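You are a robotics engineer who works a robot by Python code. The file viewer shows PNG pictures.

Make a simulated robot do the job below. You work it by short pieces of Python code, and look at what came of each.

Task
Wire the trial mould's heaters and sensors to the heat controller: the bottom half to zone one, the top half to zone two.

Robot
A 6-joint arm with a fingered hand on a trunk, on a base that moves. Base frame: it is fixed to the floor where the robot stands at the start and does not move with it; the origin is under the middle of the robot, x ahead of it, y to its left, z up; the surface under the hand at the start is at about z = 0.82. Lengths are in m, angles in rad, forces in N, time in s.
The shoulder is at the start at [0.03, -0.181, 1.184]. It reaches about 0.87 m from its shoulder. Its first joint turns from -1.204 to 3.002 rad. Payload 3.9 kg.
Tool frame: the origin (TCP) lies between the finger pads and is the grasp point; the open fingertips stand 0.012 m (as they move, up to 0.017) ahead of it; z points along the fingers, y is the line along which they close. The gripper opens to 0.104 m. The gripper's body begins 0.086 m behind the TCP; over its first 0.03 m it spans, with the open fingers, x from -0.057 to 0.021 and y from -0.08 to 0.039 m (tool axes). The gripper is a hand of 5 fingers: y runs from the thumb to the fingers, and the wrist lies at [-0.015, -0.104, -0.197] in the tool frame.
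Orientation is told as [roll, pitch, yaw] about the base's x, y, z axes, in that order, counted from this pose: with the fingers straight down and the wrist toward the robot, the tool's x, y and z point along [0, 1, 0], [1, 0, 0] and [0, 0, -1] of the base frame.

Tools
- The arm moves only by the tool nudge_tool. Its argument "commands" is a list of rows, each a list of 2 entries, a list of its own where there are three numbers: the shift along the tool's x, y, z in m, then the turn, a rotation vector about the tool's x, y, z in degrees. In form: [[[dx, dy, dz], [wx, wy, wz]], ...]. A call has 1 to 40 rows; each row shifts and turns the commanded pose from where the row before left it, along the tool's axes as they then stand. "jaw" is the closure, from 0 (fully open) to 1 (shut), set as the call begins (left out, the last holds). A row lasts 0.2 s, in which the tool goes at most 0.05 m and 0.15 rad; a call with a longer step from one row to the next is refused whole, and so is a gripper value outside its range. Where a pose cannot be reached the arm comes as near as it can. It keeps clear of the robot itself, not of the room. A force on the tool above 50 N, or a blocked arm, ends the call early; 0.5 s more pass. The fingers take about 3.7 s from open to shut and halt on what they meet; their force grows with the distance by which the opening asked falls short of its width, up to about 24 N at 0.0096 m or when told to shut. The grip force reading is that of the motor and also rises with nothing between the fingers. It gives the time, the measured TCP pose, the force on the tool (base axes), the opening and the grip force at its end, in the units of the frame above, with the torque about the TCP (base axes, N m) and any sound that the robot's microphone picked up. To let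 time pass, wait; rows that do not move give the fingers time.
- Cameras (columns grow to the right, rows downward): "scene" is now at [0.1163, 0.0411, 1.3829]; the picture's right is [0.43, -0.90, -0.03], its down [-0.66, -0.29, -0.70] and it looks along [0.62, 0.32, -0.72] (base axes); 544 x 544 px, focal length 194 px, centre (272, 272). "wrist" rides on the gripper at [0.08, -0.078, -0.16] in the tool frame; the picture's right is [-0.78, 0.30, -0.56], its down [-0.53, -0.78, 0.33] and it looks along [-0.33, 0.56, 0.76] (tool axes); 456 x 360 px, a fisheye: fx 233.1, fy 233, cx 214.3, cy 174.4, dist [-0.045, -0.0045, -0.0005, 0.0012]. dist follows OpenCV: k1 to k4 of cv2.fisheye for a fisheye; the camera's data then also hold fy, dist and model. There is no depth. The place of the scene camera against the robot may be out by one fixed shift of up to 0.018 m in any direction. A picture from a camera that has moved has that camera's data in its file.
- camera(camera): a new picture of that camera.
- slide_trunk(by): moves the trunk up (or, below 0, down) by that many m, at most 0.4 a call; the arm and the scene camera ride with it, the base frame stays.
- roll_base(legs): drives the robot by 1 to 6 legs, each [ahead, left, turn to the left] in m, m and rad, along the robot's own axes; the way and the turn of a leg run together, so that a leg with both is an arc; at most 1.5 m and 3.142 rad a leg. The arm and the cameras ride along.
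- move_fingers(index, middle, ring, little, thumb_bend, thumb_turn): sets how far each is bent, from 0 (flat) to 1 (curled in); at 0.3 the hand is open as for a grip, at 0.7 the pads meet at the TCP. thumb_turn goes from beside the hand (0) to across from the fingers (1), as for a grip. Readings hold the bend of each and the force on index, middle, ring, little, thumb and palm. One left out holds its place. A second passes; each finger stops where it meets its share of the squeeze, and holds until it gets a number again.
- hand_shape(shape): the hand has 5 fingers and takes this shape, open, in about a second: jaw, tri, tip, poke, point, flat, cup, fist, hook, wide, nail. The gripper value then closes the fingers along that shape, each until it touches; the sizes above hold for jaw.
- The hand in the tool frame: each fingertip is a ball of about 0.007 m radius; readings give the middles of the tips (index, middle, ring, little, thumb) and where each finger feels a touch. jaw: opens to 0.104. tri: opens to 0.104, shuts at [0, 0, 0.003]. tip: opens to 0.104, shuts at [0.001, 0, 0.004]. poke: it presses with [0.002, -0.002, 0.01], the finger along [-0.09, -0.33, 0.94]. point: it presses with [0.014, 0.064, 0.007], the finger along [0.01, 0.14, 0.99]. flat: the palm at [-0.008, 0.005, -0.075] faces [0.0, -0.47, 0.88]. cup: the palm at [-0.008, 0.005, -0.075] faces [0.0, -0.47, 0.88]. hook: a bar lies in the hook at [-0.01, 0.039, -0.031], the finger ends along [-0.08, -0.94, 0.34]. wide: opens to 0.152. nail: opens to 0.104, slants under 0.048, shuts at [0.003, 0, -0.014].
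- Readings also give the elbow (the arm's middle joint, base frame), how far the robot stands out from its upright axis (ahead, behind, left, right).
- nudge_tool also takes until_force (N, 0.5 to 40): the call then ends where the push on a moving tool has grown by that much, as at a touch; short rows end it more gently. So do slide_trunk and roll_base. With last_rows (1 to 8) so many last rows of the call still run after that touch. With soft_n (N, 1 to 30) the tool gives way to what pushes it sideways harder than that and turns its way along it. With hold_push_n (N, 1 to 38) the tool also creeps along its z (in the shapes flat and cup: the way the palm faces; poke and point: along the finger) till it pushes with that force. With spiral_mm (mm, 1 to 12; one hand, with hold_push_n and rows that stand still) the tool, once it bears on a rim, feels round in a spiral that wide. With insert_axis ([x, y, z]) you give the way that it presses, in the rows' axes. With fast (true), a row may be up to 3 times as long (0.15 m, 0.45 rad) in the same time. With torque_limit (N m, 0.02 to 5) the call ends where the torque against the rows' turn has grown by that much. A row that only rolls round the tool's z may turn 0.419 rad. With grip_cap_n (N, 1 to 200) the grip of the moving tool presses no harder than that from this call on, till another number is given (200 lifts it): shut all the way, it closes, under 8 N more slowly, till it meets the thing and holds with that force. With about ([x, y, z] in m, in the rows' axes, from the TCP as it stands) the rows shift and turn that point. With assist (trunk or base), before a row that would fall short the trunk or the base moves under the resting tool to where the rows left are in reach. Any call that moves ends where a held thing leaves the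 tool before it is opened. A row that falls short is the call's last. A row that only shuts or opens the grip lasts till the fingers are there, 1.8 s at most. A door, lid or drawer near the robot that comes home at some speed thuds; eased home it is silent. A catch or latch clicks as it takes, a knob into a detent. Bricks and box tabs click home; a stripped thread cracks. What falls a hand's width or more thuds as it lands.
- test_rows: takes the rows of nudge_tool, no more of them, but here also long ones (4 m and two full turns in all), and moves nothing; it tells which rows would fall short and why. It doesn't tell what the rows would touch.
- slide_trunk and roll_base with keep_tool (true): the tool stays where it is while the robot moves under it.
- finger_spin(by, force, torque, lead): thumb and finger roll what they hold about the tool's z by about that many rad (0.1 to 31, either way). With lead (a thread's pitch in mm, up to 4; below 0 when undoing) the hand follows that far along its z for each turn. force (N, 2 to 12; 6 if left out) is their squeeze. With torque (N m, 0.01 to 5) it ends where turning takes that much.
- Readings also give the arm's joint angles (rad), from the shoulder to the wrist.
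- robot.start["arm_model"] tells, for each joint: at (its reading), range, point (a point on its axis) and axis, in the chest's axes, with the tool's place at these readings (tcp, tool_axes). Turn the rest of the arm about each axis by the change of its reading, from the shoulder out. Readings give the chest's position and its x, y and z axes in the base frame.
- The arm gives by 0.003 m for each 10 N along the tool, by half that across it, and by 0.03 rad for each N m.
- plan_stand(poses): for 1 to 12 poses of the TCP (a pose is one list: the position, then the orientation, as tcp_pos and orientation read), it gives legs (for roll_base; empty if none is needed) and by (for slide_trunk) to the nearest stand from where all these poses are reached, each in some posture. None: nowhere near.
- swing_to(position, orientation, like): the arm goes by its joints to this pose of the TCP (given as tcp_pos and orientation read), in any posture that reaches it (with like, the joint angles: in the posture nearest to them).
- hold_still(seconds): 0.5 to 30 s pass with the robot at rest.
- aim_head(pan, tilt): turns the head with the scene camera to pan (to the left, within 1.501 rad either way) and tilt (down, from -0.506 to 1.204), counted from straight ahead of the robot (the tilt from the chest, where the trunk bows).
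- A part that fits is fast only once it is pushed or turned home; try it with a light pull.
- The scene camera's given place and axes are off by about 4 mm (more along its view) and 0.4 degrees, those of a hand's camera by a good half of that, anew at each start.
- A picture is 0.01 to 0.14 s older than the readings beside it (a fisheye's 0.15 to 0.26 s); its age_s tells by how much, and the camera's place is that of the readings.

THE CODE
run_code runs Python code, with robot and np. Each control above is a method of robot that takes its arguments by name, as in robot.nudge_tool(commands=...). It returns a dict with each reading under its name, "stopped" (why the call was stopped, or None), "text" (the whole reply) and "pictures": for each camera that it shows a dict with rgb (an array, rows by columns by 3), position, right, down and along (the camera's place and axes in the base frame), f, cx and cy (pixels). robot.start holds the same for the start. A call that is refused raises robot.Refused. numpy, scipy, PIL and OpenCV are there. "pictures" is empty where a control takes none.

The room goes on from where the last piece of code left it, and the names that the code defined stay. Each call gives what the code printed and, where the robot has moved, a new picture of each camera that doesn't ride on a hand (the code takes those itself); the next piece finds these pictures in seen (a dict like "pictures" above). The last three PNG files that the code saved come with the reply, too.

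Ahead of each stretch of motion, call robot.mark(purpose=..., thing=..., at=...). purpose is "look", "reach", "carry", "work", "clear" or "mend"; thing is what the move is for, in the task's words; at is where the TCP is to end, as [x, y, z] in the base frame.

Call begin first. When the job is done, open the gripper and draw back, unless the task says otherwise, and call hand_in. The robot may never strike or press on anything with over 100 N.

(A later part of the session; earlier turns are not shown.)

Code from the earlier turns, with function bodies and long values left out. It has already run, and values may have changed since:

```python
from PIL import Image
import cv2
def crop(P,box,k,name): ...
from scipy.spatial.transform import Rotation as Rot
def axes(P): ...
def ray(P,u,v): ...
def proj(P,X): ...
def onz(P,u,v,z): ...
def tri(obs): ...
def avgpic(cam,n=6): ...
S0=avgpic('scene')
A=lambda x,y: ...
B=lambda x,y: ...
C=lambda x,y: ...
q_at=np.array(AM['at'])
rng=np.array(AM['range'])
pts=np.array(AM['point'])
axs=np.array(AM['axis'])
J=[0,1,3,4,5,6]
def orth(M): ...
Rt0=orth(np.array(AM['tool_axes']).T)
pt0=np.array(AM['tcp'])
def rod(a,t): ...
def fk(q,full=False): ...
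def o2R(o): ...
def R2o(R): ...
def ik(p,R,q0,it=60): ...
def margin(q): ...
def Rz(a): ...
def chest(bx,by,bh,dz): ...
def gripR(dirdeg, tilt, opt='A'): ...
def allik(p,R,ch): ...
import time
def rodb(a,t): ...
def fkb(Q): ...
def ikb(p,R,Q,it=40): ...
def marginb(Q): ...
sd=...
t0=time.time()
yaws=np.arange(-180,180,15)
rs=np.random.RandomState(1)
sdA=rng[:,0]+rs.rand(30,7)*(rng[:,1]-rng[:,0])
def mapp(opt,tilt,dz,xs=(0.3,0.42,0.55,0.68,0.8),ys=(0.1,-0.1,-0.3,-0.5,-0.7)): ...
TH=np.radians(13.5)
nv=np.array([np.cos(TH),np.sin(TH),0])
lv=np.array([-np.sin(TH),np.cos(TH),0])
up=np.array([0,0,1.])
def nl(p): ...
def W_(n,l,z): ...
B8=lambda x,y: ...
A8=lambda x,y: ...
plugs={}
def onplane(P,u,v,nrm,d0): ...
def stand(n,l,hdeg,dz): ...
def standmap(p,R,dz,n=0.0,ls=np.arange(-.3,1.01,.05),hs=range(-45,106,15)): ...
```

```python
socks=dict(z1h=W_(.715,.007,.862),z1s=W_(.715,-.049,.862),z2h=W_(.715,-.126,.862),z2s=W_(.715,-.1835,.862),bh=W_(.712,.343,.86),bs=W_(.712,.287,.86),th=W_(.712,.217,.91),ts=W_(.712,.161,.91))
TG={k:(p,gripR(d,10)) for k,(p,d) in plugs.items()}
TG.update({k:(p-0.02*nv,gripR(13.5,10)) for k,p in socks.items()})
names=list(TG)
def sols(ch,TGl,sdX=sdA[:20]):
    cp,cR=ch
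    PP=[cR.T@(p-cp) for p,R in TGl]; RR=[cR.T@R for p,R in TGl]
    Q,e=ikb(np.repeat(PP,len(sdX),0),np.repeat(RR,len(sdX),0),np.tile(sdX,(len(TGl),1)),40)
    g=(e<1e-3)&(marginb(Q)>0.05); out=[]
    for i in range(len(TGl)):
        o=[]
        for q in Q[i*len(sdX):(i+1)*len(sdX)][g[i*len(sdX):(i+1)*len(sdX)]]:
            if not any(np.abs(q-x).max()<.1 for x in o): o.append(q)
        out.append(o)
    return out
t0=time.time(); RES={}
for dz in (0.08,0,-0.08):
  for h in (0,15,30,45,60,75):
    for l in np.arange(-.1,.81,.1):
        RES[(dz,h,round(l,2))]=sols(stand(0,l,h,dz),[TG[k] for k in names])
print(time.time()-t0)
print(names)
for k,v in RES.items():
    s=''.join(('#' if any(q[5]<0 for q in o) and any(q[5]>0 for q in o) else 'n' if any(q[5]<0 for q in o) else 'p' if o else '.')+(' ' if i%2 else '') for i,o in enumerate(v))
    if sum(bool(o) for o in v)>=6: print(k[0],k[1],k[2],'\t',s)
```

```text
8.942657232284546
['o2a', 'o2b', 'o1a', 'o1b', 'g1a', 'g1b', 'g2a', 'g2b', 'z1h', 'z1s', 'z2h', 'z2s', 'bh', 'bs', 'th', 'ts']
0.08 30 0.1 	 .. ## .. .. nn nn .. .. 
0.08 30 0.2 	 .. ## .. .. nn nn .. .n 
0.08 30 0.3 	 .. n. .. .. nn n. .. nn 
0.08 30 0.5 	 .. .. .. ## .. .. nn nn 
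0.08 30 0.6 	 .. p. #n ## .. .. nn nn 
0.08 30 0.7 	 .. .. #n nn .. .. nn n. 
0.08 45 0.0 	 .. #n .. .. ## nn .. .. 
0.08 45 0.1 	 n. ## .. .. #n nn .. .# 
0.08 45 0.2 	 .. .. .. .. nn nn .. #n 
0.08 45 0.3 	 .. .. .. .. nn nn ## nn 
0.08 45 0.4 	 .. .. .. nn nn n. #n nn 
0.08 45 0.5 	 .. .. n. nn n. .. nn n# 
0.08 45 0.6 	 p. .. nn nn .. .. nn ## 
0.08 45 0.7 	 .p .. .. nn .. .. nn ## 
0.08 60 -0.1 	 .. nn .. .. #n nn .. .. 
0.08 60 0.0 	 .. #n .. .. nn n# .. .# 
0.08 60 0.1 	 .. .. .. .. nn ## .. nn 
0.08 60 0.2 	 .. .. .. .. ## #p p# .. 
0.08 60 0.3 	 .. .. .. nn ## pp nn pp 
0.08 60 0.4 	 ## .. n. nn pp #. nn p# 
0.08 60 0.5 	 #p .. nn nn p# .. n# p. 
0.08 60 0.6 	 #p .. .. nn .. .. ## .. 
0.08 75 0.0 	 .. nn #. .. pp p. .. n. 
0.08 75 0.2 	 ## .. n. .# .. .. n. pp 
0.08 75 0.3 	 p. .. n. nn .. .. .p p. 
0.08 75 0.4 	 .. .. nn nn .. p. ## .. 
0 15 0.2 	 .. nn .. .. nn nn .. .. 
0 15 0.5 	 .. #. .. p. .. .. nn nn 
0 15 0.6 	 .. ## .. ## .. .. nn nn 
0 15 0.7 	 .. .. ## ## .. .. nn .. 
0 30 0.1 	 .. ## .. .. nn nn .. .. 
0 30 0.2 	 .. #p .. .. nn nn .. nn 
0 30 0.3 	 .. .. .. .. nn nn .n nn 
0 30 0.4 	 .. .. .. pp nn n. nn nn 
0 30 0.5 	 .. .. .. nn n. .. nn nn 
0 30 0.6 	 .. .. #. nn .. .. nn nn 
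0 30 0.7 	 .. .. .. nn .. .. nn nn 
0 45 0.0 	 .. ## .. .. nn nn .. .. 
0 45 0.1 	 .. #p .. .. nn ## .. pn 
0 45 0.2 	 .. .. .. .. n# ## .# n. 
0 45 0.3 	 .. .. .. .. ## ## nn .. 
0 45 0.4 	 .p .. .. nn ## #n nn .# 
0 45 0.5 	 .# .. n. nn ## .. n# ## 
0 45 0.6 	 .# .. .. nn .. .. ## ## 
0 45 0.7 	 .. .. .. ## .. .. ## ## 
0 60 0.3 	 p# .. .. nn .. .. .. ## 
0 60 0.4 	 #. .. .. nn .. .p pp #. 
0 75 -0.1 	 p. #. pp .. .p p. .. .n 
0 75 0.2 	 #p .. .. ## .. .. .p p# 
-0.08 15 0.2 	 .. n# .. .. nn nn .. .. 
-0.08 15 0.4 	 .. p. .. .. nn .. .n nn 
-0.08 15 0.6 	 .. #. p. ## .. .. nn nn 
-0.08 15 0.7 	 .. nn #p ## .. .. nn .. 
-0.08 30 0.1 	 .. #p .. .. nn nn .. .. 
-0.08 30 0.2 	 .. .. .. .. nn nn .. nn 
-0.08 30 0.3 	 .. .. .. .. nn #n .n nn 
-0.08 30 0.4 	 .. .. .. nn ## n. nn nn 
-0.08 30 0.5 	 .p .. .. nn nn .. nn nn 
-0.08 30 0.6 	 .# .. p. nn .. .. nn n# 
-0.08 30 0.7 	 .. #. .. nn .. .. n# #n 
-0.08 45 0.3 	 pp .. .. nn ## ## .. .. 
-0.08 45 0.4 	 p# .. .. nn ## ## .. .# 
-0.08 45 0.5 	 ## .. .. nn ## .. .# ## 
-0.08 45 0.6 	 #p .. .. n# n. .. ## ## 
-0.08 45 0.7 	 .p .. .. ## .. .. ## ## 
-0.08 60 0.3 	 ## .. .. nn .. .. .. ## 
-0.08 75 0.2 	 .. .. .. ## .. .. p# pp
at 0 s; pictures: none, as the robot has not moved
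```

```python
def show(n,l,h,dz,keys):
    ch=stand(n,l,h,dz); print('stand',n,l,h,dz)
    for k,o in zip(keys,sols(ch,[TG[k] for k in keys],sdA)):
        for q in o:
            _,_,P,_=fk(q,True)
            print('  ',k,np.round(q[J],2),'m%.2f'%margin(q),'elb',np.round(nl(ch[0]+ch[1]@P[2]),2),'wr',np.round(nl(ch[0]+ch[1]@P[4]),2))
show(0,.15,30,0.03,names)
show(0,.5,30,0,names)
show(0,.6,30,0.08,names)
show(0,.4,60,0.08,names)
show(0,.5,45,-0.08,names)
show(0,.1,45,0.08,names)
show(0,.1,45,0.15,names)
```

```text
64 0.5  1.02]
   z1h [ 0.99  0.58  0.59 -0.28 -1.34  1.51] m0.56 elb [0.36 0.23 1.04] wr [0.65 0.11 1.05]
   bh [ 0.95  0.01  0.85 -0.67 -1.73  1.8 ] m0.28 elb [0.34 0.41 1.  ] wr [0.64 0.45 1.05]
   bh [ 0.92  0.2   1.13  2.58  1.88 -1.58] m0.13 elb [0.35 0.35 0.99] wr [0.64 0.45 1.05]
   bs [ 0.91  0.11  0.93 -0.6  -1.72  1.73] m0.29 elb [0.34 0.38 0.99] wr [0.64 0.39 1.05]
   bs [ 0.89  0.32  1.17  2.68  1.86 -1.61] m0.15 elb [0.35 0.31 0.99] wr [0.64 0.39 1.05]
   th [ 0.93  0.25  1.03 -0.51 -1.78  1.6 ] m0.23 elb [0.35 0.33 1.  ] wr [0.64 0.32 1.1 ]
   th [ 0.91  0.48  1.23  2.8   1.9  -1.71] m0.06 elb [0.35 0.25 1.01] wr [0.64 0.32 1.1 ]
   ts [ 0.91  0.36  1.02 -0.42 -1.74  1.56] m0.27 elb [0.35 0.29 1.  ] wr [0.64 0.27 1.1 ]
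stand 0 0.6 30 0.08
   o1a [-0.57  1.25  0.83 -0.42  0.87  1.63] m0.58 elb [0.13 0.12 1.16] wr [ 0.36 -0.04  1.02]
   g1a [-0.24 -0.05  2.25 -0.07 -1.27  0.31] m0.27 elb [0.01 0.43 0.94] wr [0.3  0.45 1.02]
   g1a [-0.24  0.66  2.19 -2.79  1.16 -2.39] m0.07 elb [0.09 0.23 1.01] wr [0.3  0.45 1.02]
   g1b [-0.36 -0.15  2.33 -0.12 -1.23  0.24] m0.18 elb [-0.04  0.45  0.95] wr [0.26 0.45 1.02]
   g2a [ 0.81  0.01  0.75 -0.63 -1.26  1.58] m0.41 elb [0.32 0.5  1.04] wr [0.62 0.54 1.02]
   g2a [ 0.79  0.2   1.    2.72  1.39 -1.79] m0.14 elb [0.32 0.44 1.04] wr [0.62 0.54 1.02]
   g2b [ 0.86  0.07  0.65 -0.59 -1.19  1.56] m0.47 elb [0.33 0.48 1.05] wr [0.64 0.5  1.02]
   g2b [ 0.84  0.27  0.89  2.77  1.31 -1.81] m0.10 elb [0.34 0.42 1.05] wr [0.64 0.5  1.02]
   bh [ 0.85  0.17  0.76 -0.54 -1.51  1.82] m0.50 elb [0.34 0.45 1.05] wr [0.64 0.45 1.05]
   bh [ 0.82  0.38  0.98  2.76  1.63 -1.52] m0.10 elb [0.34 0.38 1.06] wr [0.64 0.45 1.05]
   bs [ 0.83  0.27  0.76 -0.47 -1.46  1.77] m0.54 elb [0.34 0.42 1.05] wr [0.64 0.39 1.05]
   th [ 0.84  0.41  0.85 -0.36 -1.51  1.64] m0.50 elb [0.34 0.37 1.07] wr [0.64 0.32 1.1 ]
   ts [ 0.88  0.5   0.73 -0.3  -1.41  1.6 ] m0.60 elb [0.35 0.35 1.08] wr [0.64 0.27 1.1 ]
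stand 0 0.4 60 0.08
   o2a [-0.03  1.1   1.43  1.53 -1.92 -2.15] m0.08 elb [0.38 0.1  1.11] wr [0.65 0.22 1.02]
   o2a [ 0.06  1.08  0.97 -1.81  1.93  0.54] m0.07 elb [0.38 0.12 1.11] wr [0.65 0.22 1.02]
   o2b [-0.27  1.25  1.65  1.7  -1.72 -2.07] m0.29 elb [0.37 0.08 1.15] wr [0.61 0.24 1.02]
   o2b [-1.09  2.1   1.53  2.64 -1.03 -2.55] m0.06 elb [0.47 0.22 1.3 ] wr [0.61 0.24 1.02]
   o2b [-0.17  1.16  1.2  -1.62  1.81  0.66] m0.19 elb [0.37 0.09 1.13] wr [0.61 0.24 1.02]
   g1a [-0.24 -0.28  2.18 -0.55 -1.23  0.72] m0.13 elb [0.04 0.31 0.95] wr [0.3  0.45 1.02]
   g2a [ 0.67  0.24  0.96 -0.47 -1.56  1.84] m0.45 elb [0.35 0.39 1.01] wr [0.62 0.54 1.02]
   g2b [ 0.64  0.31  0.97 -0.4  -1.53  1.82] m0.48 elb [0.36 0.37 1.01] wr [0.64 0.5  1.02]
   z1h [-0.58  1.53  0.94 -1.94  1.06 -1.05] m0.57 elb [0.4  0.08 1.24] wr [0.65 0.11 1.05]
   z1h [-0.86  1.67  0.93 -1.69  0.92 -1.01] m0.29 elb [0.42 0.1  1.26] wr [0.65 0.11 1.05]
   z1s [-0.68  1.52  0.78 -1.8   0.93 -1.21] m0.48 elb [0.4  0.08 1.23] wr [0.65 0.06 1.05]
   z1s [-0.99  1.64  0.77 -1.5   0.8  -1.2 ] m0.16 elb [0.42 0.09 1.25] wr [0.65 0.06 1.05]
   z2h [-0.59  1.35  0.9   1.04 -0.93  2.1 ] m0.57 elb [0.37 0.06 1.19] wr [ 0.65 -0.02  1.05]
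   z2h [-0.28  1.34  0.41 -1.99  0.9  -1.61] m0.37 elb [0.39 0.08 1.18] wr [ 0.65 -0.02  1.05]
   bh [ 0.54  0.44  1.18 -0.24 -1.91  2.13] m0.10 elb [0.37 0.32 1.01] wr [0.64 0.45 1.05]
   bs [ 0.41  0.58  1.29 -0.09 -1.91  2.15] m0.10 elb [0.37 0.26 1.01] wr [0.64 0.39 1.05]
   th [-0.94  2.12  1.23 -1.46  1.07 -0.63] m0.21 elb [0.47 0.22 1.33] wr [0.64 0.32 1.1 ]
   th [ 0.23  1.14  1.35 -2.67  1.86 -1.02] m0.15 elb [0.41 0.13 1.13] wr [0.64 0.32 1.1 ]
   ts [-0.05  1.13  1.58  0.57 -1.81  2.41] m0.19 elb [0.38 0.1  1.12] wr [0.64 0.27 1.1 ]
   ts [-0.69  1.77  1.66  1.18 -1.3   2.83] m0.17 elb [0.43 0.12 1.29] wr [0.64 0.27 1.1 ]
   ts [ 0.01  1.33  1.3  -2.42  1.67 -0.95] m0.34 elb [0.4  0.09 1.18] wr [0.64 0.27 1.1 ]
   ts [-0.81  1.94  1.23 -1.65  1.12 -0.7 ] m0.35 elb [0.45 0.16 1.32] wr [0.64 0.27 1.1 ]
stand 0 0.5 45 -0.08
   o2a [-0.79  2.23  1.35  2.57 -1.5  -2.63] m0.29 elb [0.41 0.23 1.21] wr [0.65 0.22 1.02]
   o2a [-0.83  2.04  1.07 -0.73  1.64  0.27] m0.32 elb [0.39 0.18 1.17] wr [0.65 0.22 1.02]
   o2b [-0.54  2.04  1.64  2.34 -1.52 -2.41] m0.49 elb [0.37 0.17 1.21] wr [0.61 0.24 1.02]
   o2b [-0.61  1.89  1.29 -0.95  1.66  0.44] m0.35 elb [0.36 0.14 1.17] wr [0.61 0.24 1.02]
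   g2a [ 0.84  0.13  1.23 -0.56 -1.79  1.44] m0.22 elb [0.36 0.45 0.89] wr [0.62 0.54 1.02]
   g2a [ 0.83  0.39  1.43  2.79  1.93 -1.84] m0.07 elb [0.38 0.37 0.9 ] wr [0.62 0.54 1.02]
   g2b [ 0.84  0.22  1.21 -0.49 -1.76  1.43] m0.25 elb [0.37 0.43 0.89] wr [0.64 0.5  1.02]
   z1h [-0.5   1.79  1.27  1.23 -1.19  2.17] m0.65 elb [0.34 0.12 1.15] wr [0.65 0.11 1.05]
   z1h [ 0.42  1.15  1.13  0.38 -1.63  1.7 ] m0.37 elb [0.34 0.14 0.99] wr [0.65 0.11 1.05]
   z1h [-0.65  1.91  0.81 -1.53  1.06 -1.43] m0.50 elb [0.36 0.14 1.17] wr [0.65 0.11 1.05]
   z1h [ 0.48  1.33  0.92 -2.63  1.53 -1.65] m0.23 elb [0.34 0.12 1.04] wr [0.65 0.11 1.05]
   z1s [ 0.54  1.15  0.89  0.33 -1.49  1.55] m0.52 elb [0.35 0.15 1.  ] wr [0.65 0.06 1.05]
   z1s [-0.62  1.82  1.08  1.37 -1.05  2.01] m0.53 elb [0.35 0.13 1.15] wr [0.65 0.06 1.05]
   z1s [-0.82  1.89  0.58 -1.31  0.97 -1.65] m0.33 elb [0.37 0.14 1.15] wr [0.65 0.06 1.05]
   z1s [ 0.61  1.33  0.7  -2.7   1.4  -1.81] m0.16 elb [0.35 0.12 1.05] wr [0.65 0.06 1.05]
   bs [-0.8   2.51  1.63  1.75 -1.06  2.73] m0.06 elb [0.41 0.31 1.25] wr [0.64 0.39 1.05]
   bs [-0.84  2.46  1.2  -1.24  1.13 -0.86] m0.11 elb [0.42 0.3  1.24] wr [0.64 0.39 1.05]
   th [-0.58  2.27  1.65  1.58 -1.24  2.59] m0.30 elb [0.38 0.22 1.25] wr [0.64 0.32 1.1 ]
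   th [-0.64  2.28  1.2  -1.4   1.23 -0.99] m0.29 elb [0.39 0.23 1.25] wr [0.64 0.32 1.1 ]
   ts [-0.49  2.08  1.61  1.42 -1.32  2.48] m0.48 elb [0.37 0.17 1.23] wr [0.64 0.27 1.1 ]
   ts [-0.56  2.14  1.16 -1.52  1.25 -1.08] m0.42 elb [0.38 0.19 1.23] wr [0.64 0.27 1.1 ]
stand 0 0.1 45 0.08
   o2a [ 1.16 -0.01  0.26  0.34 -1.92 -2.3 ] m0.08 elb [0.38 0.12 1.14] wr [0.65 0.22 1.02]
   o1a [-0.37  0.39  2.28  0.2  -1.13  0.54] m0.24 elb [ 0.1  -0.2   0.98] wr [ 0.36 -0.04  1.02]
   o1a [-0.37  1.04  2.12 -2.6   0.87 -2.25] m0.26 elb [ 0.23 -0.31  1.1 ] wr [ 0.36 -0.04  1.02]
   o1b [-0.52  0.39  2.36  0.14 -1.08  0.58] m0.15 elb [ 0.06 -0.22  0.99] wr [ 0.32 -0.05  1.02]
   o1b [-0.52  1.15  2.25 -2.75  0.84 -2.  ] m0.11 elb [ 0.24 -0.32  1.14] wr [ 0.32 -0.05  1.02]
   z1h [ 0.77  0.18  0.9  -0.52 -1.73  2.  ] m0.28 elb [0.35 0.03 1.03] wr [0.65 0.11 1.05]
   z1h [ 0.75  0.4   1.11  2.77  1.85 -1.33] m0.09 elb [ 0.37 -0.04  1.05] wr [0.65 0.11 1.05]
   z1s [ 0.69  0.29  1.01 -0.43 -1.74  1.95] m0.27 elb [ 0.35 -0.01  1.02] wr [0.65 0.06 1.05]
   z2h [ 0.59  0.44  1.1  -0.28 -1.71  1.91] m0.30 elb [ 0.34 -0.07  1.02] wr [ 0.65 -0.02  1.05]
   z2s [ 0.52  0.56  1.12 -0.16 -1.67  1.89] m0.34 elb [ 0.34 -0.11  1.02] wr [ 0.65 -0.08  1.05]
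   ts [ 1.11 -0.06  0.44 -0.65 -1.73  2.21] m0.28 elb [0.37 0.13 1.12] wr [0.64 0.27 1.1 ]
   ts [ 1.06  0.11  0.78  2.52  1.88 -1.22] m0.13 elb [0.39 0.08 1.11] wr [0.64 0.27 1.1 ]
stand 0 0.1 45 0.15
   o1a [-0.36  0.28  2.06  0.17 -0.95  0.42] m0.45 elb [ 0.08 -0.17  1.03] wr [ 0.36 -0.04  1.02]
   o1a [-0.35  0.77  1.92 -2.64  0.76 -2.53] m0.22 elb [ 0.18 -0.27  1.11] wr [ 0.36 -0.04  1.02]
   o1b [-0.49  0.26  2.14  0.12 -0.9   0.45] m0.37 elb [ 0.04 -0.19  1.05] wr [ 0.32 -0.05  1.02]
   o1b [-0.49  0.83  2.03 -2.76  0.73 -2.35] m0.11 elb [ 0.17 -0.3   1.13] wr [ 0.32 -0.05  1.02]
   z1h [ 0.8   0.16  0.63 -0.53 -1.52  2.13] m0.49 elb [0.35 0.04 1.11] wr [0.65 0.11 1.05]
   z1h [ 0.77  0.36  0.86  2.75  1.64 -1.22] m0.11 elb [ 0.37 -0.02  1.12] wr [0.65 0.11 1.05]
   z1s [ 0.7   0.26  0.77 -0.45 -1.53  2.06] m0.48 elb [0.35 0.   1.09] wr [0.65 0.06 1.05]
   z2h [ 0.6   0.39  0.86 -0.33 -1.5   1.99] m0.50 elb [ 0.34 -0.05  1.09] wr [ 0.65 -0.02  1.05]
   z2s [ 0.55  0.5   0.87 -0.23 -1.46  1.96] m0.55 elb [ 0.34 -0.09  1.09] wr [ 0.65 -0.08  1.05]
at 0 s; pictures: none, as the robot has not moved
```

```python
for k,(p,d) in plugs.items(): TG[k+'B']=(p,gripR(d,45,'B'))
for k,p in socks.items(): TG[k+'B']=(p-0.02*nv,gripR(13.5,45,'B')); TG[k+'Bp']=(p-0.10*nv,gripR(13.5,45,'B')); TG[k+'p']=(p-0.12*nv,gripR(13.5,10,'A'))
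keys=['o2aB','o2bB','bhB','bhBp','z1hB','z1hBp','g2aB','g2bB','bsB','z1sB','g2a','g2b','bs','bsp','z1s','z1sp']
print(keys)
for dz in (0.08,0,-0.08):
  for h in (10,20,30,40,50):
    for l in np.arange(.25,.66,.05):
        v=sols(stand(0,l,h,dz),[TG[k] for k in keys])
        s=''.join(('#' if any(q[5]<0 for q in o) and any(q[5]>0 for q in o) else 'n' if any(q[5]<0 for q in o) else 'p' if o else '.')+(' ' if i%2 else '') for i,o in enumerate(v))
        if all(v[:6]): print(dz,h,round(l,2),'\t',s)
```

```text
['o2aB', 'o2bB', 'bhB', 'bhBp', 'z1hB', 'z1hBp', 'g2aB', 'g2bB', 'bsB', 'z1sB', 'g2a', 'g2b', 'bs', 'bsp', 'z1s', 'z1sp']
0.08 30 0.35 	 nn ## ## n. #n .. n# nn 
0.08 30 0.4 	 nn ## n# #n #. .. n# nn 
0.08 40 0.25 	 nn ## ## nn ## .. pn nn 
0.08 40 0.3 	 nn ## ## ## ## .. #n n# 
0.08 40 0.35 	 nn ## #p ## ## .. #n n# 
0.08 40 0.4 	 nn ## #p ## #. nn #n n# 
0 20 0.4 	 #p ## ## #n #. .. nn nn 
0 30 0.3 	 np ## ## ## ## .. nn n# 
0 30 0.35 	 n# ## ## ## ## .. nn n# 
0 30 0.4 	 nn ## ## ## #n pp nn n# 
0 30 0.45 	 nn ## n# ## #. ## nn n# 
-0.08 20 0.4 	 #p ## ## ## #n .. n. nn 
-0.08 20 0.45 	 ## ## n# ## #. p# nn n# 
-0.08 30 0.45 	 nn ## #p ## #. nn n. n#
at 0 s; pictures: none, as the robot has not moved
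```

```python
show(0,.42,30,0.0,keys)
show(0,.40,30,0.05,keys[:6])
im=S0['rgb'].copy()
im=cv2.resize(im,None,fx=2,fy=2,interpolation=cv2.INTER_CUBIC)
for c,col in ((W_(0,0,0),(255,255,0)),(W_(0,.42,0),(0,255,0))):
  for z in (0.0,0.25):
    for a in np.linspace(0,6.28,60):
        X=c+np.array([.284*np.cos(a),.284*np.sin(a),z]); u=proj(S0,X)*2; cv2.circle(im,(int(u[0]),int(u[1])),2,col,-1)
Image.fromarray(im).save('a.png')
print('leg foot',nl(onz(S0,201,385,0)),nl(onz(S0,381,433,0)))
```

```text
stand 0 0.42 30 0.0
   o2aB [ 0.33 -0.04  1.62 -0.95 -1.49  0.11] m0.36 elb [0.18 0.3  0.87] wr [0.47 0.34 0.98]
   o2bB [ 0.21 -0.12  1.77 -1.   -1.47  0.05] m0.28 elb [0.14 0.31 0.86] wr [0.42 0.35 0.98]
   bhB [ 0.53  0.29  1.63  0.74 -1.21 -1.5 ] m0.69 elb [0.27 0.21 0.91] wr [0.56 0.24 1.01]
   bhB [ 0.55  0.47  1.28 -2.08  1.03  1.34] m0.78 elb [0.28 0.16 0.94] wr [0.56 0.24 1.01]
   bhBp [ 0.31  0.57  1.64 -2.08  1.01  1.55] m0.78 elb [0.22 0.11 0.92] wr [0.48 0.24 1.01]
   bhBp [ 0.29  0.31  1.97  0.7  -1.24 -1.37] m0.55 elb [0.2  0.19 0.88] wr [0.48 0.24 1.01]
   z1hB [ 0.76  0.91  0.39 -1.47  1.29  0.49] m0.36 elb [0.3  0.05 1.04] wr [ 0.57 -0.1   1.01]
   z1hB [ 0.63  0.96  0.94  1.63 -1.23 -2.17] m0.78 elb [0.28 0.03 1.04] wr [ 0.57 -0.1   1.01]
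   z1hBp [-0.9   1.76  1.3   0.53  0.74 -0.14] m0.26 elb [ 0.24 -0.04  1.19] wr [ 0.49 -0.1   1.01]
   z1hBp [ 0.04  1.15  1.   -0.9   1.01  0.61] m0.96 elb [ 0.19 -0.03  1.05] wr [ 0.49 -0.1   1.01]
   z1hBp [-0.06  1.38  1.36  2.3  -0.8  -2.22] m0.56 elb [ 0.19 -0.05  1.12] wr [ 0.49 -0.1   1.01]
   g2aB [ 0.83  0.12  1.1   0.92 -1.34 -2.06] m0.52 elb [0.33 0.29 0.97] wr [0.64 0.32 0.98]
   g2aB [ 0.88  0.23  0.68 -2.03  1.21  0.71] m0.63 elb [0.34 0.25 0.98] wr [0.64 0.32 0.98]
   g2bB [ 0.89  0.19  0.99  0.99 -1.34 -2.13] m0.59 elb [0.34 0.27 0.98] wr [0.66 0.28 0.98]
   g2bB [ 0.94  0.29  0.53 -1.97  1.22  0.61] m0.50 elb [0.36 0.24 1.  ] wr [0.66 0.28 0.98]
   bsB [ 0.48  0.45  1.63  0.91 -1.16 -1.52] m0.85 elb [0.26 0.16 0.92] wr [0.56 0.18 1.01]
   bsB [ 0.52  0.59  1.24 -1.92  1.02  1.25] m0.94 elb [0.27 0.12 0.95] wr [0.56 0.18 1.01]
   g2a [ 1.15 -0.27  0.32 -0.8  -1.35  1.83] m0.14 elb [0.34 0.42 1.06] wr [0.62 0.54 1.02]
   g2a [ 1.08 -0.12  0.73  2.45  1.52 -1.64] m0.28 elb [0.35 0.38 1.03] wr [0.62 0.54 1.02]
   g2b [ 1.16 -0.2   0.32 -0.77 -1.32  1.79] m0.20 elb [0.35 0.4  1.06] wr [0.64 0.5  1.02]
   g2b [ 1.09 -0.05  0.72  2.5   1.48 -1.68] m0.35 elb [0.36 0.35 1.04] wr [0.64 0.5  1.02]
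   bs [ 0.98 -0.04  0.8  -0.69 -1.73  1.84] m0.28 elb [0.34 0.34 1.  ] wr [0.64 0.39 1.05]
   bs [ 0.95  0.15  1.1   2.54  1.88 -1.55] m0.13 elb [0.35 0.28 1.  ] wr [0.64 0.39 1.05]
   bsp [ 0.66 -0.11  1.38 -0.82 -1.93  1.67] m0.08 elb [0.27 0.35 0.93] wr [0.54 0.39 1.05]
   z1s [ 0.94  0.55  0.69 -0.28 -1.41  1.53] m0.60 elb [0.35 0.15 1.03] wr [0.65 0.06 1.05]
   z1sp [-0.85  2.14  1.64  1.21 -0.94  2.65] m0.30 elb [0.31 0.03 1.27] wr [0.55 0.06 1.05]
   z1sp [ 0.41  0.76  1.44  0.06 -1.74  1.68] m0.27 elb [0.25 0.07 0.97] wr [0.55 0.06 1.05]
   z1sp [-0.91  2.23  1.2  -1.52  0.84 -0.99] m0.24 elb [0.33 0.06 1.27] wr [0.55 0.06 1.05]
   z1sp [ 0.42  1.05  1.35 -2.81  1.67 -1.53] m0.05 elb [0.24 0.   1.04] wr [0.55 0.06 1.05]
stand 0 0.4 30 0.05
   o2aB [ 0.3  -0.09  1.48 -1.01 -1.39  0.25] m0.31 elb [0.17 0.29 0.92] wr [0.47 0.34 0.98]
   o2bB [ 0.18 -0.16  1.63 -1.06 -1.37  0.19] m0.25 elb [0.13 0.3  0.91] wr [0.42 0.35 0.98]
   bhB [ 0.5   0.21  1.52  0.7  -1.11 -1.59] m0.61 elb [0.25 0.21 0.95] wr [0.56 0.24 1.01]
   bhB [ 0.53  0.39  1.18 -2.1   0.94  1.23] m0.77 elb [0.27 0.16 0.97] wr [0.56 0.24 1.01]
   bhBp [ 0.28  0.46  1.54 -2.13  0.94  1.43] m0.73 elb [0.21 0.12 0.95] wr [0.48 0.24 1.01]
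   bhBp [ 0.26  0.2   1.86  0.64 -1.16 -1.48] m0.60 elb [0.18 0.2  0.92] wr [0.48 0.24 1.01]
   z1hB [ 0.75  0.83  0.31 -1.46  1.23  0.38] m0.27 elb [0.31 0.05 1.08] wr [ 0.57 -0.1   1.01]
   z1hB [ 0.61  0.88  0.88  1.61 -1.17 -2.24] m0.76 elb [0.28 0.03 1.07] wr [ 0.57 -0.1   1.01]
   z1hBp [ 0.1   1.02  0.95 -1.01  1.    0.57] m0.91 elb [ 0.19 -0.03  1.06] wr [ 0.49 -0.1   1.01]
   z1hBp [ 0.01  1.19  1.35  2.08 -0.81 -2.17] m0.79 elb [ 0.19 -0.05  1.11] wr [ 0.49 -0.1   1.01]
leg foot [0.3618 0.577  0.    ] [ 0.3418 -0.4994  0.    ]
at 0 s; pictures: a.png
```

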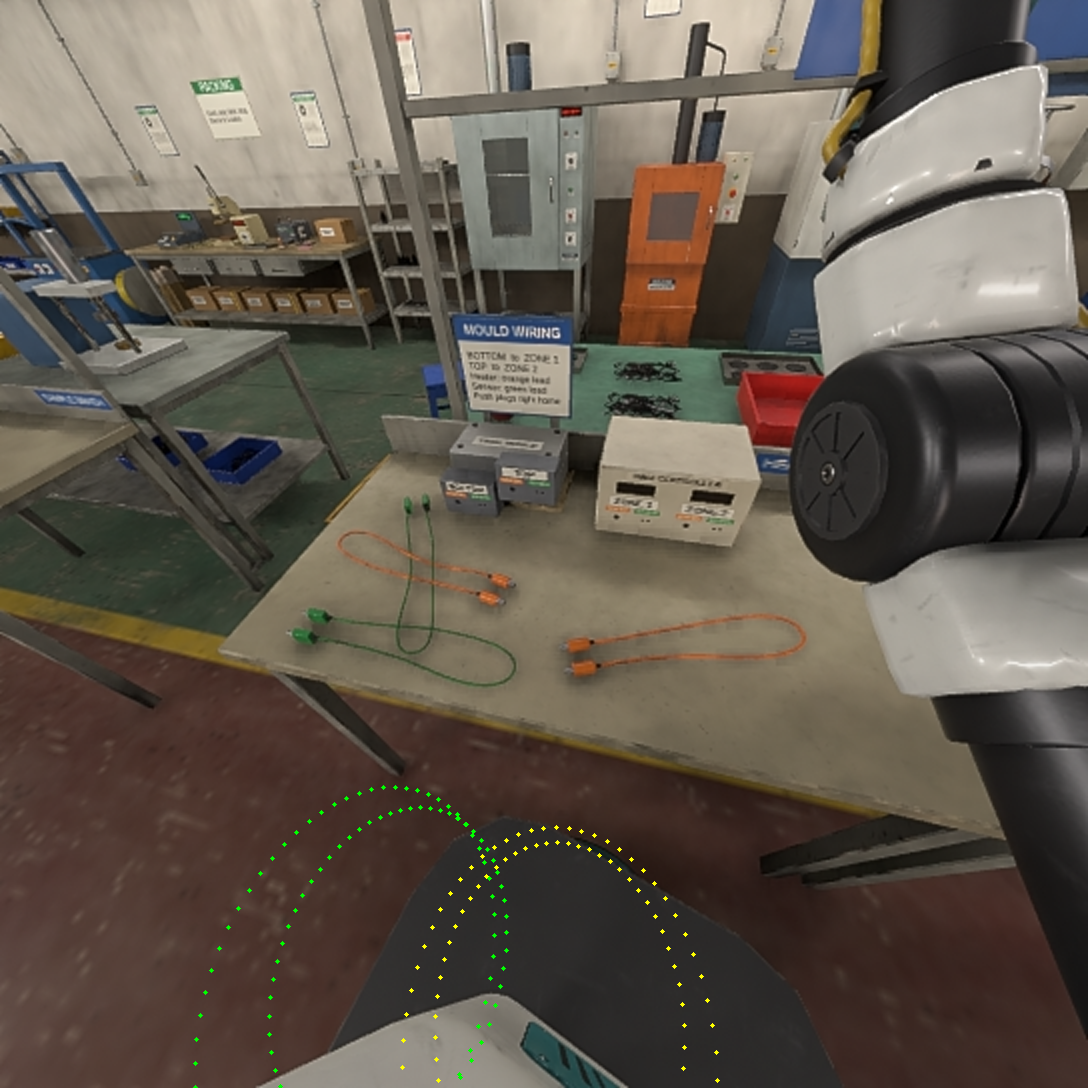

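```python
def Q7(a): return np.array([a[0],a[1],0,a[2],a[3],a[4],a[5]])
seedA=Q7([.9,.3,.9,-.4,-1.5,1.7]); seedB=Q7([.5,.4,1.4,.9,-1.2,-1.6]); seedO2=Q7([.3,-.05,1.5,-1,-1.4,.2]); seedL=Q7([-.2,.3,2.1,.1,-1.1,.4])
def evalstand(s,items):
    cp,cR=stand(*s)
    Q,e=ikb(np.array([cR.T@(p-cp) for p,R,_ in items]),np.array([cR.T@R for p,R,_ in items]),np.array([q for _,_,q in items]),30)
    pp,RR,P,Ax=fkb(Q)
    Jm=np.concatenate([np.cross(Ax,pp[:,None]-P),0.3*Ax],2)
    sv=np.linalg.svd(Jm,compute_uv=False)[:,-1]
    return Q,e,marginb(Q),sv,cp+P[:,2]@cR.T
def search(items,ns=(0,.02),ls=np.arange(.3,.56,.025),hs=range(20,51,5),dzs=(0,.04,.08),top=8):
    out=[]
    for n in ns:
      for l in ls:
        for h in hs:
          for dz in dzs:
            Q,e,m,sv,el=evalstand((n,l,h,dz),items)
            if e.max()<1e-3: out.append((min(m.min()/0.25,sv.min()/0.04),(n,round(float(l),3),h,dz),m.min(),sv.min()))
    out.sort(key=lambda x:-x[0])
    for o in out[:top]: print('%.2f'%o[0],o[1],'m %.2f sv %.3f'%o[2:])
    return out
itB=[(*TG[k],seedO2) for k in ('o2aB','o2bB')]+[(*TG[k],seedB) for k in ('bhB','bhBp','z1hB','z1hBp')]
itA=[(*TG[k],seedA) for k in ('g2a','g2b','bs','bsp','z1s','z1sp')]
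print('B');search(itB);print('A');search(itA);print('both');o=search(itA+itB)
```

```text
B
1.10 (0, 0.375, 35, 0.08) m 0.29 sv 0.044
1.02 (0.02, 0.425, 30, 0.04) m 0.29 sv 0.041
0.96 (0, 0.4, 30, 0.04) m 0.24 sv 0.048
0.96 (0.02, 0.45, 25, 0) m 0.24 sv 0.038
0.95 (0, 0.4, 35, 0.08) m 0.35 sv 0.038
0.93 (0.02, 0.4, 30, 0.08) m 0.23 sv 0.049
0.92 (0, 0.425, 30, 0) m 0.30 sv 0.037
0.91 (0, 0.35, 35, 0.08) m 0.23 sv 0.042
A
0.69 (0.02, 0.45, 30, 0.08) m 0.17 sv 0.035
0.61 (0.02, 0.425, 35, 0.08) m 0.15 sv 0.046
0.59 (0.02, 0.45, 35, 0.08) m 0.15 sv 0.047
0.57 (0.02, 0.475, 35, 0.08) m 0.14 sv 0.033
0.57 (0, 0.45, 30, 0.04) m 0.15 sv 0.023
0.52 (0.02, 0.425, 30, 0.04) m 0.13 sv 0.045
0.51 (0.02, 0.4, 35, 0.08) m 0.16 sv 0.021
0.51 (0.02, 0.45, 30, 0.04) m 0.13 sv 0.052
both
0.61 (0.02, 0.425, 35, 0.08) m 0.15 sv 0.037
0.52 (0.02, 0.425, 30, 0.04) m 0.13 sv 0.041
0.51 (0.02, 0.4, 35, 0.08) m 0.16 sv 0.021
0.51 (0.02, 0.45, 30, 0.04) m 0.13 sv 0.031
0.41 (0.02, 0.4, 30, 0.04) m 0.10 sv 0.016
0.36 (0, 0.425, 35, 0.04) m 0.09 sv 0.029
0.35 (0.02, 0.45, 25, 0.04) m 0.09 sv 0.018
0.32 (0, 0.425, 30, 0) m 0.08 sv 0.035
at 0 s; pictures: none, as the robot has not moved
```

```python
last=dict(robot.start)
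def upd(r,pr=True):
    global last
    last={**last,**r}
    if pr: print('t',r.get('t'),'stop',r['stopped'],'tcp nl',nl(np.array(r['tcp_pos'])),'ori',r['orientation'],'F(nlz)',np.round(nl(np.array(r['force'])),1),'w',r['gripper_width'],'gf',r['grip_force'])
    return r
def goto_stand(n,l,hdeg,**kw):
    x,y,h=last['robot x, y, heading']; D=Rz(-h)@(W_(n,l,0)-[x,y,0]); th=np.radians(hdeg)-h
    if abs(th)>1e-3:
        M=np.array([[np.sin(th),-(1-np.cos(th))],[1-np.cos(th),np.sin(th)]])/th; v=np.linalg.solve(M,D[:2])
    else: v=D[:2]
    r=upd(robot.roll_base(legs=[[float(v[0]),float(v[1]),float(th)]],**kw))
    x,y,h=r['robot x, y, heading']; print('stand',nl(np.array([x,y,0])),np.degrees(h)); return r
robot.mark(purpose='reach',thing='orange heater lead plug',at=[0.481,0.32,0.835])
r=goto_stand(0.02,0.425,33)
r=upd(robot.slide_trunk(by=0.07))
r=upd(robot.aim_head(pan=-0.66,tilt=0.85))
print(r['text'])
S1=avgpic('scene'); W1=avgpic('wrist')
crop(S1,(150,170,400,370),5.5,'a.png'); crop(W1,(0,0,456,360),2.5,'c.png')
```

```text
t 3.0 stop None tcp nl [0.6015 0.6166 1.3304] ori [0.001, 0.0, 0.561] F(nlz) [-0.7 -0.2  0.7] w 0.1036 gf 0.0
stand [0.0242 0.4165 0.    ] 32.20022808635227
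t 4.5 stop None tcp nl [0.6034 0.6152 1.3979] ori [0.003, 0.002, 0.561] F(nlz) [-0.2  0.8 -0.5] w 0.1036 gf 0.1
t 6.2 stop None tcp nl [0.6027 0.6143 1.4   ] ori [0.003, 0.0, 0.561] F(nlz) [ 0.6 -0.1  0.5] w 0.1036 gf 0.1
t: 6.2
tcp_pos: [0.4426, 0.738, 1.4]
orientation: [0.003, 0.0, 0.561]
force: [0.6, 0.0, 0.5]
ft_torque: [-0.04, -0.03, 0.02]
gripper_width: 0.1036
grip_force: 0.1
shape: jaw
bend: [0.3, 0.3, 0.3, 0.3, 0.3, 0.97]
finger forces: [0.1, 0.1, 0.0, 0.1, 0.0, 0.0]
fingertips: [[0.006, 0.0583, 0.0032], [-0.0106, 0.0587, 0.0044], [-0.0286, 0.0584, -0.0002], [-0.0434, 0.0567, -0.019], [-0.0003, -0.0588, 0.0021]]
joint angles: [1.862, -0.398, 0.0, 0.668, -0.15, -1.885, 0.326]
elbow: [0.2131, 0.5308, 1.3662]
trunk travel left (down, up): [-0.361, 0.096]
robot x, y, heading: [-0.0737, 0.4105, 0.562]
stands out: [0.687, 0.297, 0.284, 0.284]
chest position: [-0.0912, 0.4011, 1.2575]
chest axes: [[0.8466, 0.5316, -0.0278], [-0.5318, 0.8469, 0.0008], [0.024, 0.0141, 0.9996]]
head pan, tilt: [-0.658, 0.848]
at 6 s; pictures: scene, a.png, c.png
```

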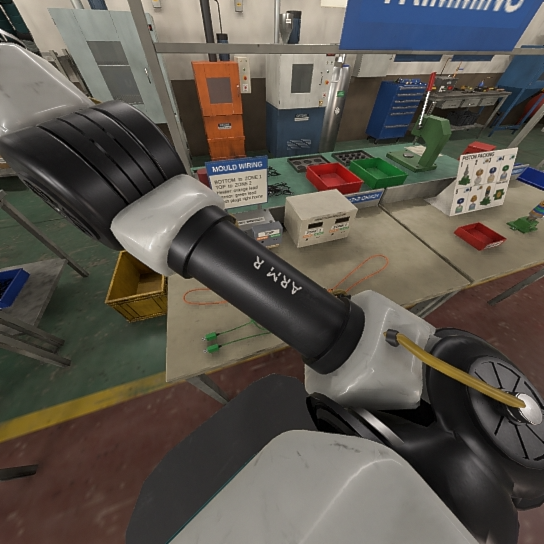

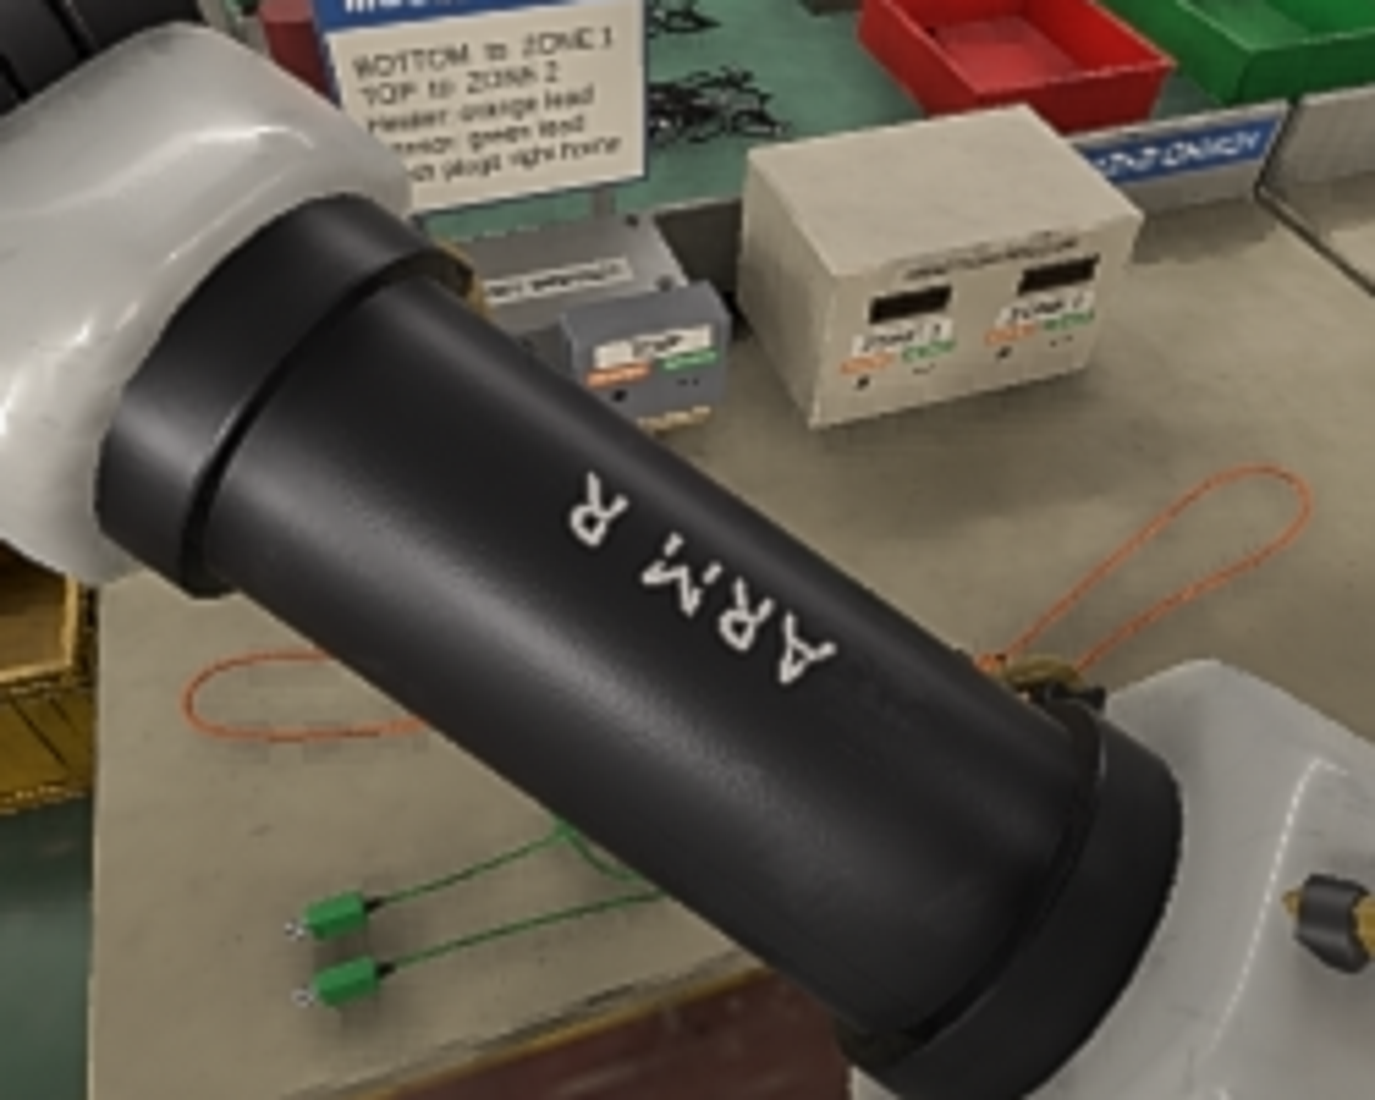

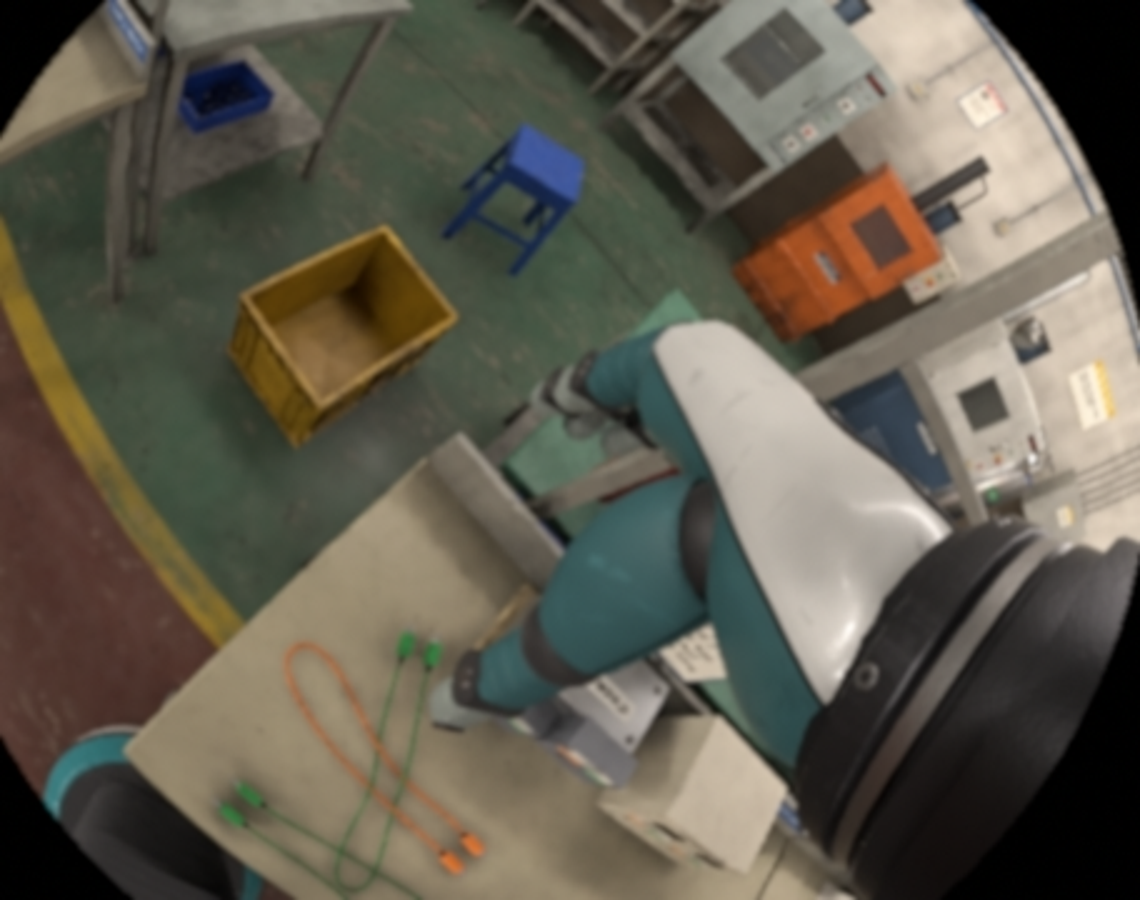

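```python
from scipy.spatial.transform import Slerp
def pose(): return np.array(last['tcp_pos']),o2R(last['orientation'])
def curchest(): return np.array(last['chest position']),orth(np.array(last['chest axes']).T)
def dense(wps,start=None,blend=0.03):
    P=[start or pose()]+list(wps); ps=[];qs=[]
    for (p0,R0),(p1,R1) in zip(P[:-1],P[1:]):
        rv=Rot.from_matrix(R1@R0.T).as_rotvec(); L=max(np.linalg.norm(p1-p0),np.linalg.norm(rv)/3); N=max(2,int(L/0.001))
        s=np.arange(N)/N; ps.append(p0+s[:,None]*(p1-p0)); qs.append((Rot.from_rotvec(s[:,None]*rv)*Rot.from_matrix(R0)).as_quat())
    ps=np.vstack(ps+[P[-1][0]]); qs=np.vstack(qs+[Rot.from_matrix(P[-1][1]).as_quat()])
    for i in range(1,len(qs)):
        if qs[i]@qs[i-1]<0: qs[i]*=-1
    k=int(blend/0.001)
    if k>1 and len(wps)>1:
        X=np.c_[ps,qs]; X=np.vstack([np.tile(X[0],(k,1)),X,np.tile(X[-1],(k,1))])
        X=np.stack([np.convolve(X[:,j],np.ones(k+1)/(k+1),'valid') for j in range(7)],1); ps,qs=X[:,:3],X[:,3:]
    return ps,Rot.from_quat(qs)
def sample(ps,Rs,v=0.04,ease=True):
    ds=np.maximum(np.linalg.norm(np.diff(ps,axis=0),axis=1)/v,(Rs[1:]*Rs[:-1].inv()).magnitude()/min(0.14,max(0.06,v*4)))
    s=np.r_[0,np.cumsum(ds)]; L=s[-1]
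    N=max(1,int(np.ceil(L)))
    w=np.ones(N)
    if ease and L>2.5: w=np.r_[.3,.7,np.ones(max(0,int(np.ceil(L-2)))),.7,.3]
    t=np.r_[0,np.cumsum(w)]/w.sum()*L
    X=np.c_[ps,Rs.as_quat()]
    for i in range(1,len(X)):
        if X[i,3:]@X[i-1,3:]<0: X[i,3:]*=-1
    Y=np.stack([np.interp(t,s,X[:,j]) for j in range(7)],1)
    return [(y[:3],Rot.from_quat(y[3:]).as_matrix()) for y in Y]
def torows(path):
    return [[(R0.T@(p1-p0)).tolist(),np.degrees(Rot.from_matrix(R0.T@R1).as_rotvec()).tolist()] for (p0,R0),(p1,R1) in zip(path[:-1],path[1:])]
def check(path,pr=True,q0=None,ch=None):
    cp,cR=ch or curchest(); q=np.array(last['joint angles']) if q0 is None else q0; worst=0;mm=9;dm=0
    for p,R in path:
        qn,e=ik(cR.T@(p-cp),cR.T@R,q); P=fk(qn,True)[2]
        if pr: print(np.round(nl(p),3),np.round(qn[J],2),'e%.4f m%.2f'%(e,margin(qn)),'elb',np.round(nl(cp+cR@P[2]),2),'wr',np.round(nl(cp+cR@P[4]),2))
        worst=max(worst,e);mm=min(mm,margin(qn));dm=max(dm,np.abs(qn-q).max()); q=qn
    print('rows',len(path)-1,'worst e %.4f margin %.2f maxdq %.2f'%(worst,mm,dm),'end q',np.round(q[J],2)); return q
def jointpath(p,R,seed):
    cp,cR=curchest(); q0=np.array(last['joint angles']); q1,e=ik(cR.T@(p-cp),cR.T@R,seed); assert e<1e-3,e
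    s=np.linspace(0,1,300); pp,RR,_,_=fkb(q0+s[:,None]*(q1-q0)); pp=cp+pp@cR.T; RR=cR@RR
    p0,R0=pose(); pp+=(1-s)[:,None]*(p0-pp[0])+s[:,None]*(p-pp[-1])
    rv=Rot.from_matrix(R0@RR[0].T).as_rotvec()
    return pp,Rot.from_rotvec((1-s)[:,None]*rv)*Rot.from_matrix(RR)
C1=lambda x,y:(W1,x/2.5,y/2.5)
print(tri([B(602,300),C1(471,845)]),tri([B(572,345),C1(452,862)]))
A1=lambda x,y:(S1,150+x/5.5,170+y/5.5)
for k,a,b in (('z1h',(786,427),(864,382)),('z1s',(901,442),(924,370)),('z2h',(1063,462),(1004,352)),('th',(370,316),(619,395)),('ts',(479,329),(688,382))):
    X,e=tri([A8(*a),A1(*b)]); print(k,nl(X),e)
pg=plugs['o2a'][0]+[0,0.005,0.10]; Rg=gripR(-88,42,'B')
path=sample(*jointpath(pg,Rg,seedO2),v=0.048); check(path); print(robot.test_rows(commands=torows(path))['text'])
path2=sample(*dense([(pg,Rg)]),v=0.048); check(path2,False); print(robot.test_rows(commands=torows(path2))['text'])
```

```text
(array([0.4804, 0.3242, 0.8271]), [array([-0.4,  0.5]), array([ 0.6, -0.1])]) (array([0.439 , 0.3232, 0.8266]), [array([ 0., -0.]), array([-0.,  0.])])
z1h [0.7029 0.0073 0.8738] [array([-0. ,  0.1]), array([-0. , -0.1])]
z1s [ 0.7019 -0.0478  0.8733] [array([-0. ,  0.1]), array([-0. , -0.1])]
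z2h [ 0.7    -0.1228  0.8745] [array([ 0. , -0.1]), array([0. , 0.1])]
th [0.709  0.2161 0.9107] [array([-0.,  0.]), array([-0., -0.])]
ts [0.7086 0.1607 0.9097] [array([-0. ,  0.1]), array([-0. , -0.1])]
[0.603 0.614 1.4  ] [ 1.86 -0.39  0.67 -0.15 -1.88  0.32] e0.0000 m0.01 elb [0.33 0.46 1.37] wr [0.51 0.57 1.6 ]
[0.611 0.61  1.389] [ 1.83 -0.39  0.69 -0.16 -1.87  0.32] e0.0000 m0.02 elb [0.33 0.46 1.36] wr [0.52 0.56 1.59]
[0.628 0.598 1.364] [ 1.75 -0.37  0.74 -0.2  -1.86  0.31] e0.0000 m0.03 elb [0.34 0.46 1.34] wr [0.53 0.55 1.56]
[0.65  0.58  1.327] [ 1.65 -0.34  0.81 -0.24 -1.84  0.29] e0.0001 m0.06 elb [0.36 0.46 1.3 ] wr [0.55 0.54 1.53]
[0.667 0.56  1.288] [ 1.55 -0.32  0.88 -0.29 -1.82  0.27] e0.0001 m0.08 elb [0.36 0.45 1.27] wr [0.57 0.53 1.49]
[0.68  0.538 1.249] [ 1.45 -0.3   0.95 -0.34 -1.8   0.26] e0.0000 m0.11 elb [0.37 0.45 1.24] wr [0.58 0.52 1.45]
[0.689 0.513 1.21 ] [ 1.35 -0.27  1.02 -0.39 -1.78  0.24] e0.0000 m0.13 elb [0.37 0.44 1.21] wr [0.59 0.5  1.41]
[0.694 0.487 1.171] [ 1.25 -0.25  1.09 -0.43 -1.76  0.22] e0.0000 m0.15 elb [0.37 0.43 1.18] wr [0.6  0.49 1.37]
[0.694 0.46  1.134] [ 1.15 -0.23  1.16 -0.48 -1.75  0.21] e0.0000 m0.18 elb [0.36 0.42 1.14] wr [0.6  0.47 1.34]
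[0.689 0.43  1.097] [ 1.04 -0.2   1.23 -0.53 -1.73  0.19] e0.0000 m0.20 elb [0.35 0.41 1.11] wr [0.59 0.46 1.3 ]
[0.681 0.4   1.063] [ 0.94 -0.18  1.3  -0.58 -1.71  0.17] e0.0000 m0.22 elb [0.34 0.4  1.08] wr [0.59 0.44 1.26]
[0.668 0.368 1.031] [ 0.84 -0.15  1.37 -0.63 -1.69  0.15] e0.0000 m0.25 elb [0.33 0.38 1.05] wr [0.58 0.42 1.23]
[0.65  0.335 1.002] [ 0.73 -0.13  1.44 -0.68 -1.67  0.13] e0.0000 m0.27 elb [0.31 0.37 1.03] wr [0.56 0.41 1.19]
[0.629 0.302 0.977] [ 0.62 -0.1   1.52 -0.73 -1.65  0.12] e0.0000 m0.30 elb [0.29 0.35 1.  ] wr [0.54 0.39 1.16]
[0.604 0.268 0.956] [ 0.51 -0.08  1.6  -0.78 -1.63  0.1 ] e0.0000 m0.32 elb [0.26 0.33 0.98] wr [0.52 0.37 1.13]
[0.575 0.235 0.94 ] [ 0.39 -0.05  1.68 -0.84 -1.61  0.08] e0.0000 m0.35 elb [0.23 0.32 0.96] wr [0.49 0.36 1.11]
[0.553 0.212 0.932] [ 0.31 -0.03  1.74 -0.88 -1.59  0.06] e0.0000 m0.37 elb [0.21 0.3  0.95] wr [0.47 0.35 1.09]
[0.543 0.202 0.93 ] [ 0.27 -0.02  1.76 -0.89 -1.59  0.05] e0.0000 m0.38 elb [0.2  0.29 0.94] wr [0.46 0.34 1.09]
rows 17 worst e 0.0001 margin 0.01 maxdq 0.12 end q [ 0.27 -0.02  1.76 -0.89 -1.59  0.05]
every row is in reach
fingertips at the last pose, as now bent (base frame): [[0.537, 0.328, 0.926], [0.539, 0.315, 0.937], [0.539, 0.305, 0.951], [0.537, 0.306, 0.975], [0.42, 0.32, 0.931]]
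rows 16 worst e 0.0329 margin 0.00 maxdq 0.18 end q [ 0.27 -0.02  1.76 -0.89 -1.59  0.05]
would fall short: row 3, 4, 5, 6, 7, 8, 9, 10, 11, 12, 13, 14, 15, 16 (row 3: joint 2, 5 at its end (1 is at the shoulder); short by 0.034 m and 0.052 rad; another posture of the arm reaches the last pose; with assist the robot looks for a place from which the rows are in reach)
fingertips at the last pose, as now bent (base frame): [[0.537, 0.327, 0.926], [0.538, 0.314, 0.936], [0.539, 0.304, 0.951], [0.537, 0.306, 0.975], [0.42, 0.32, 0.931]]
at 6 s; pictures: scene
```

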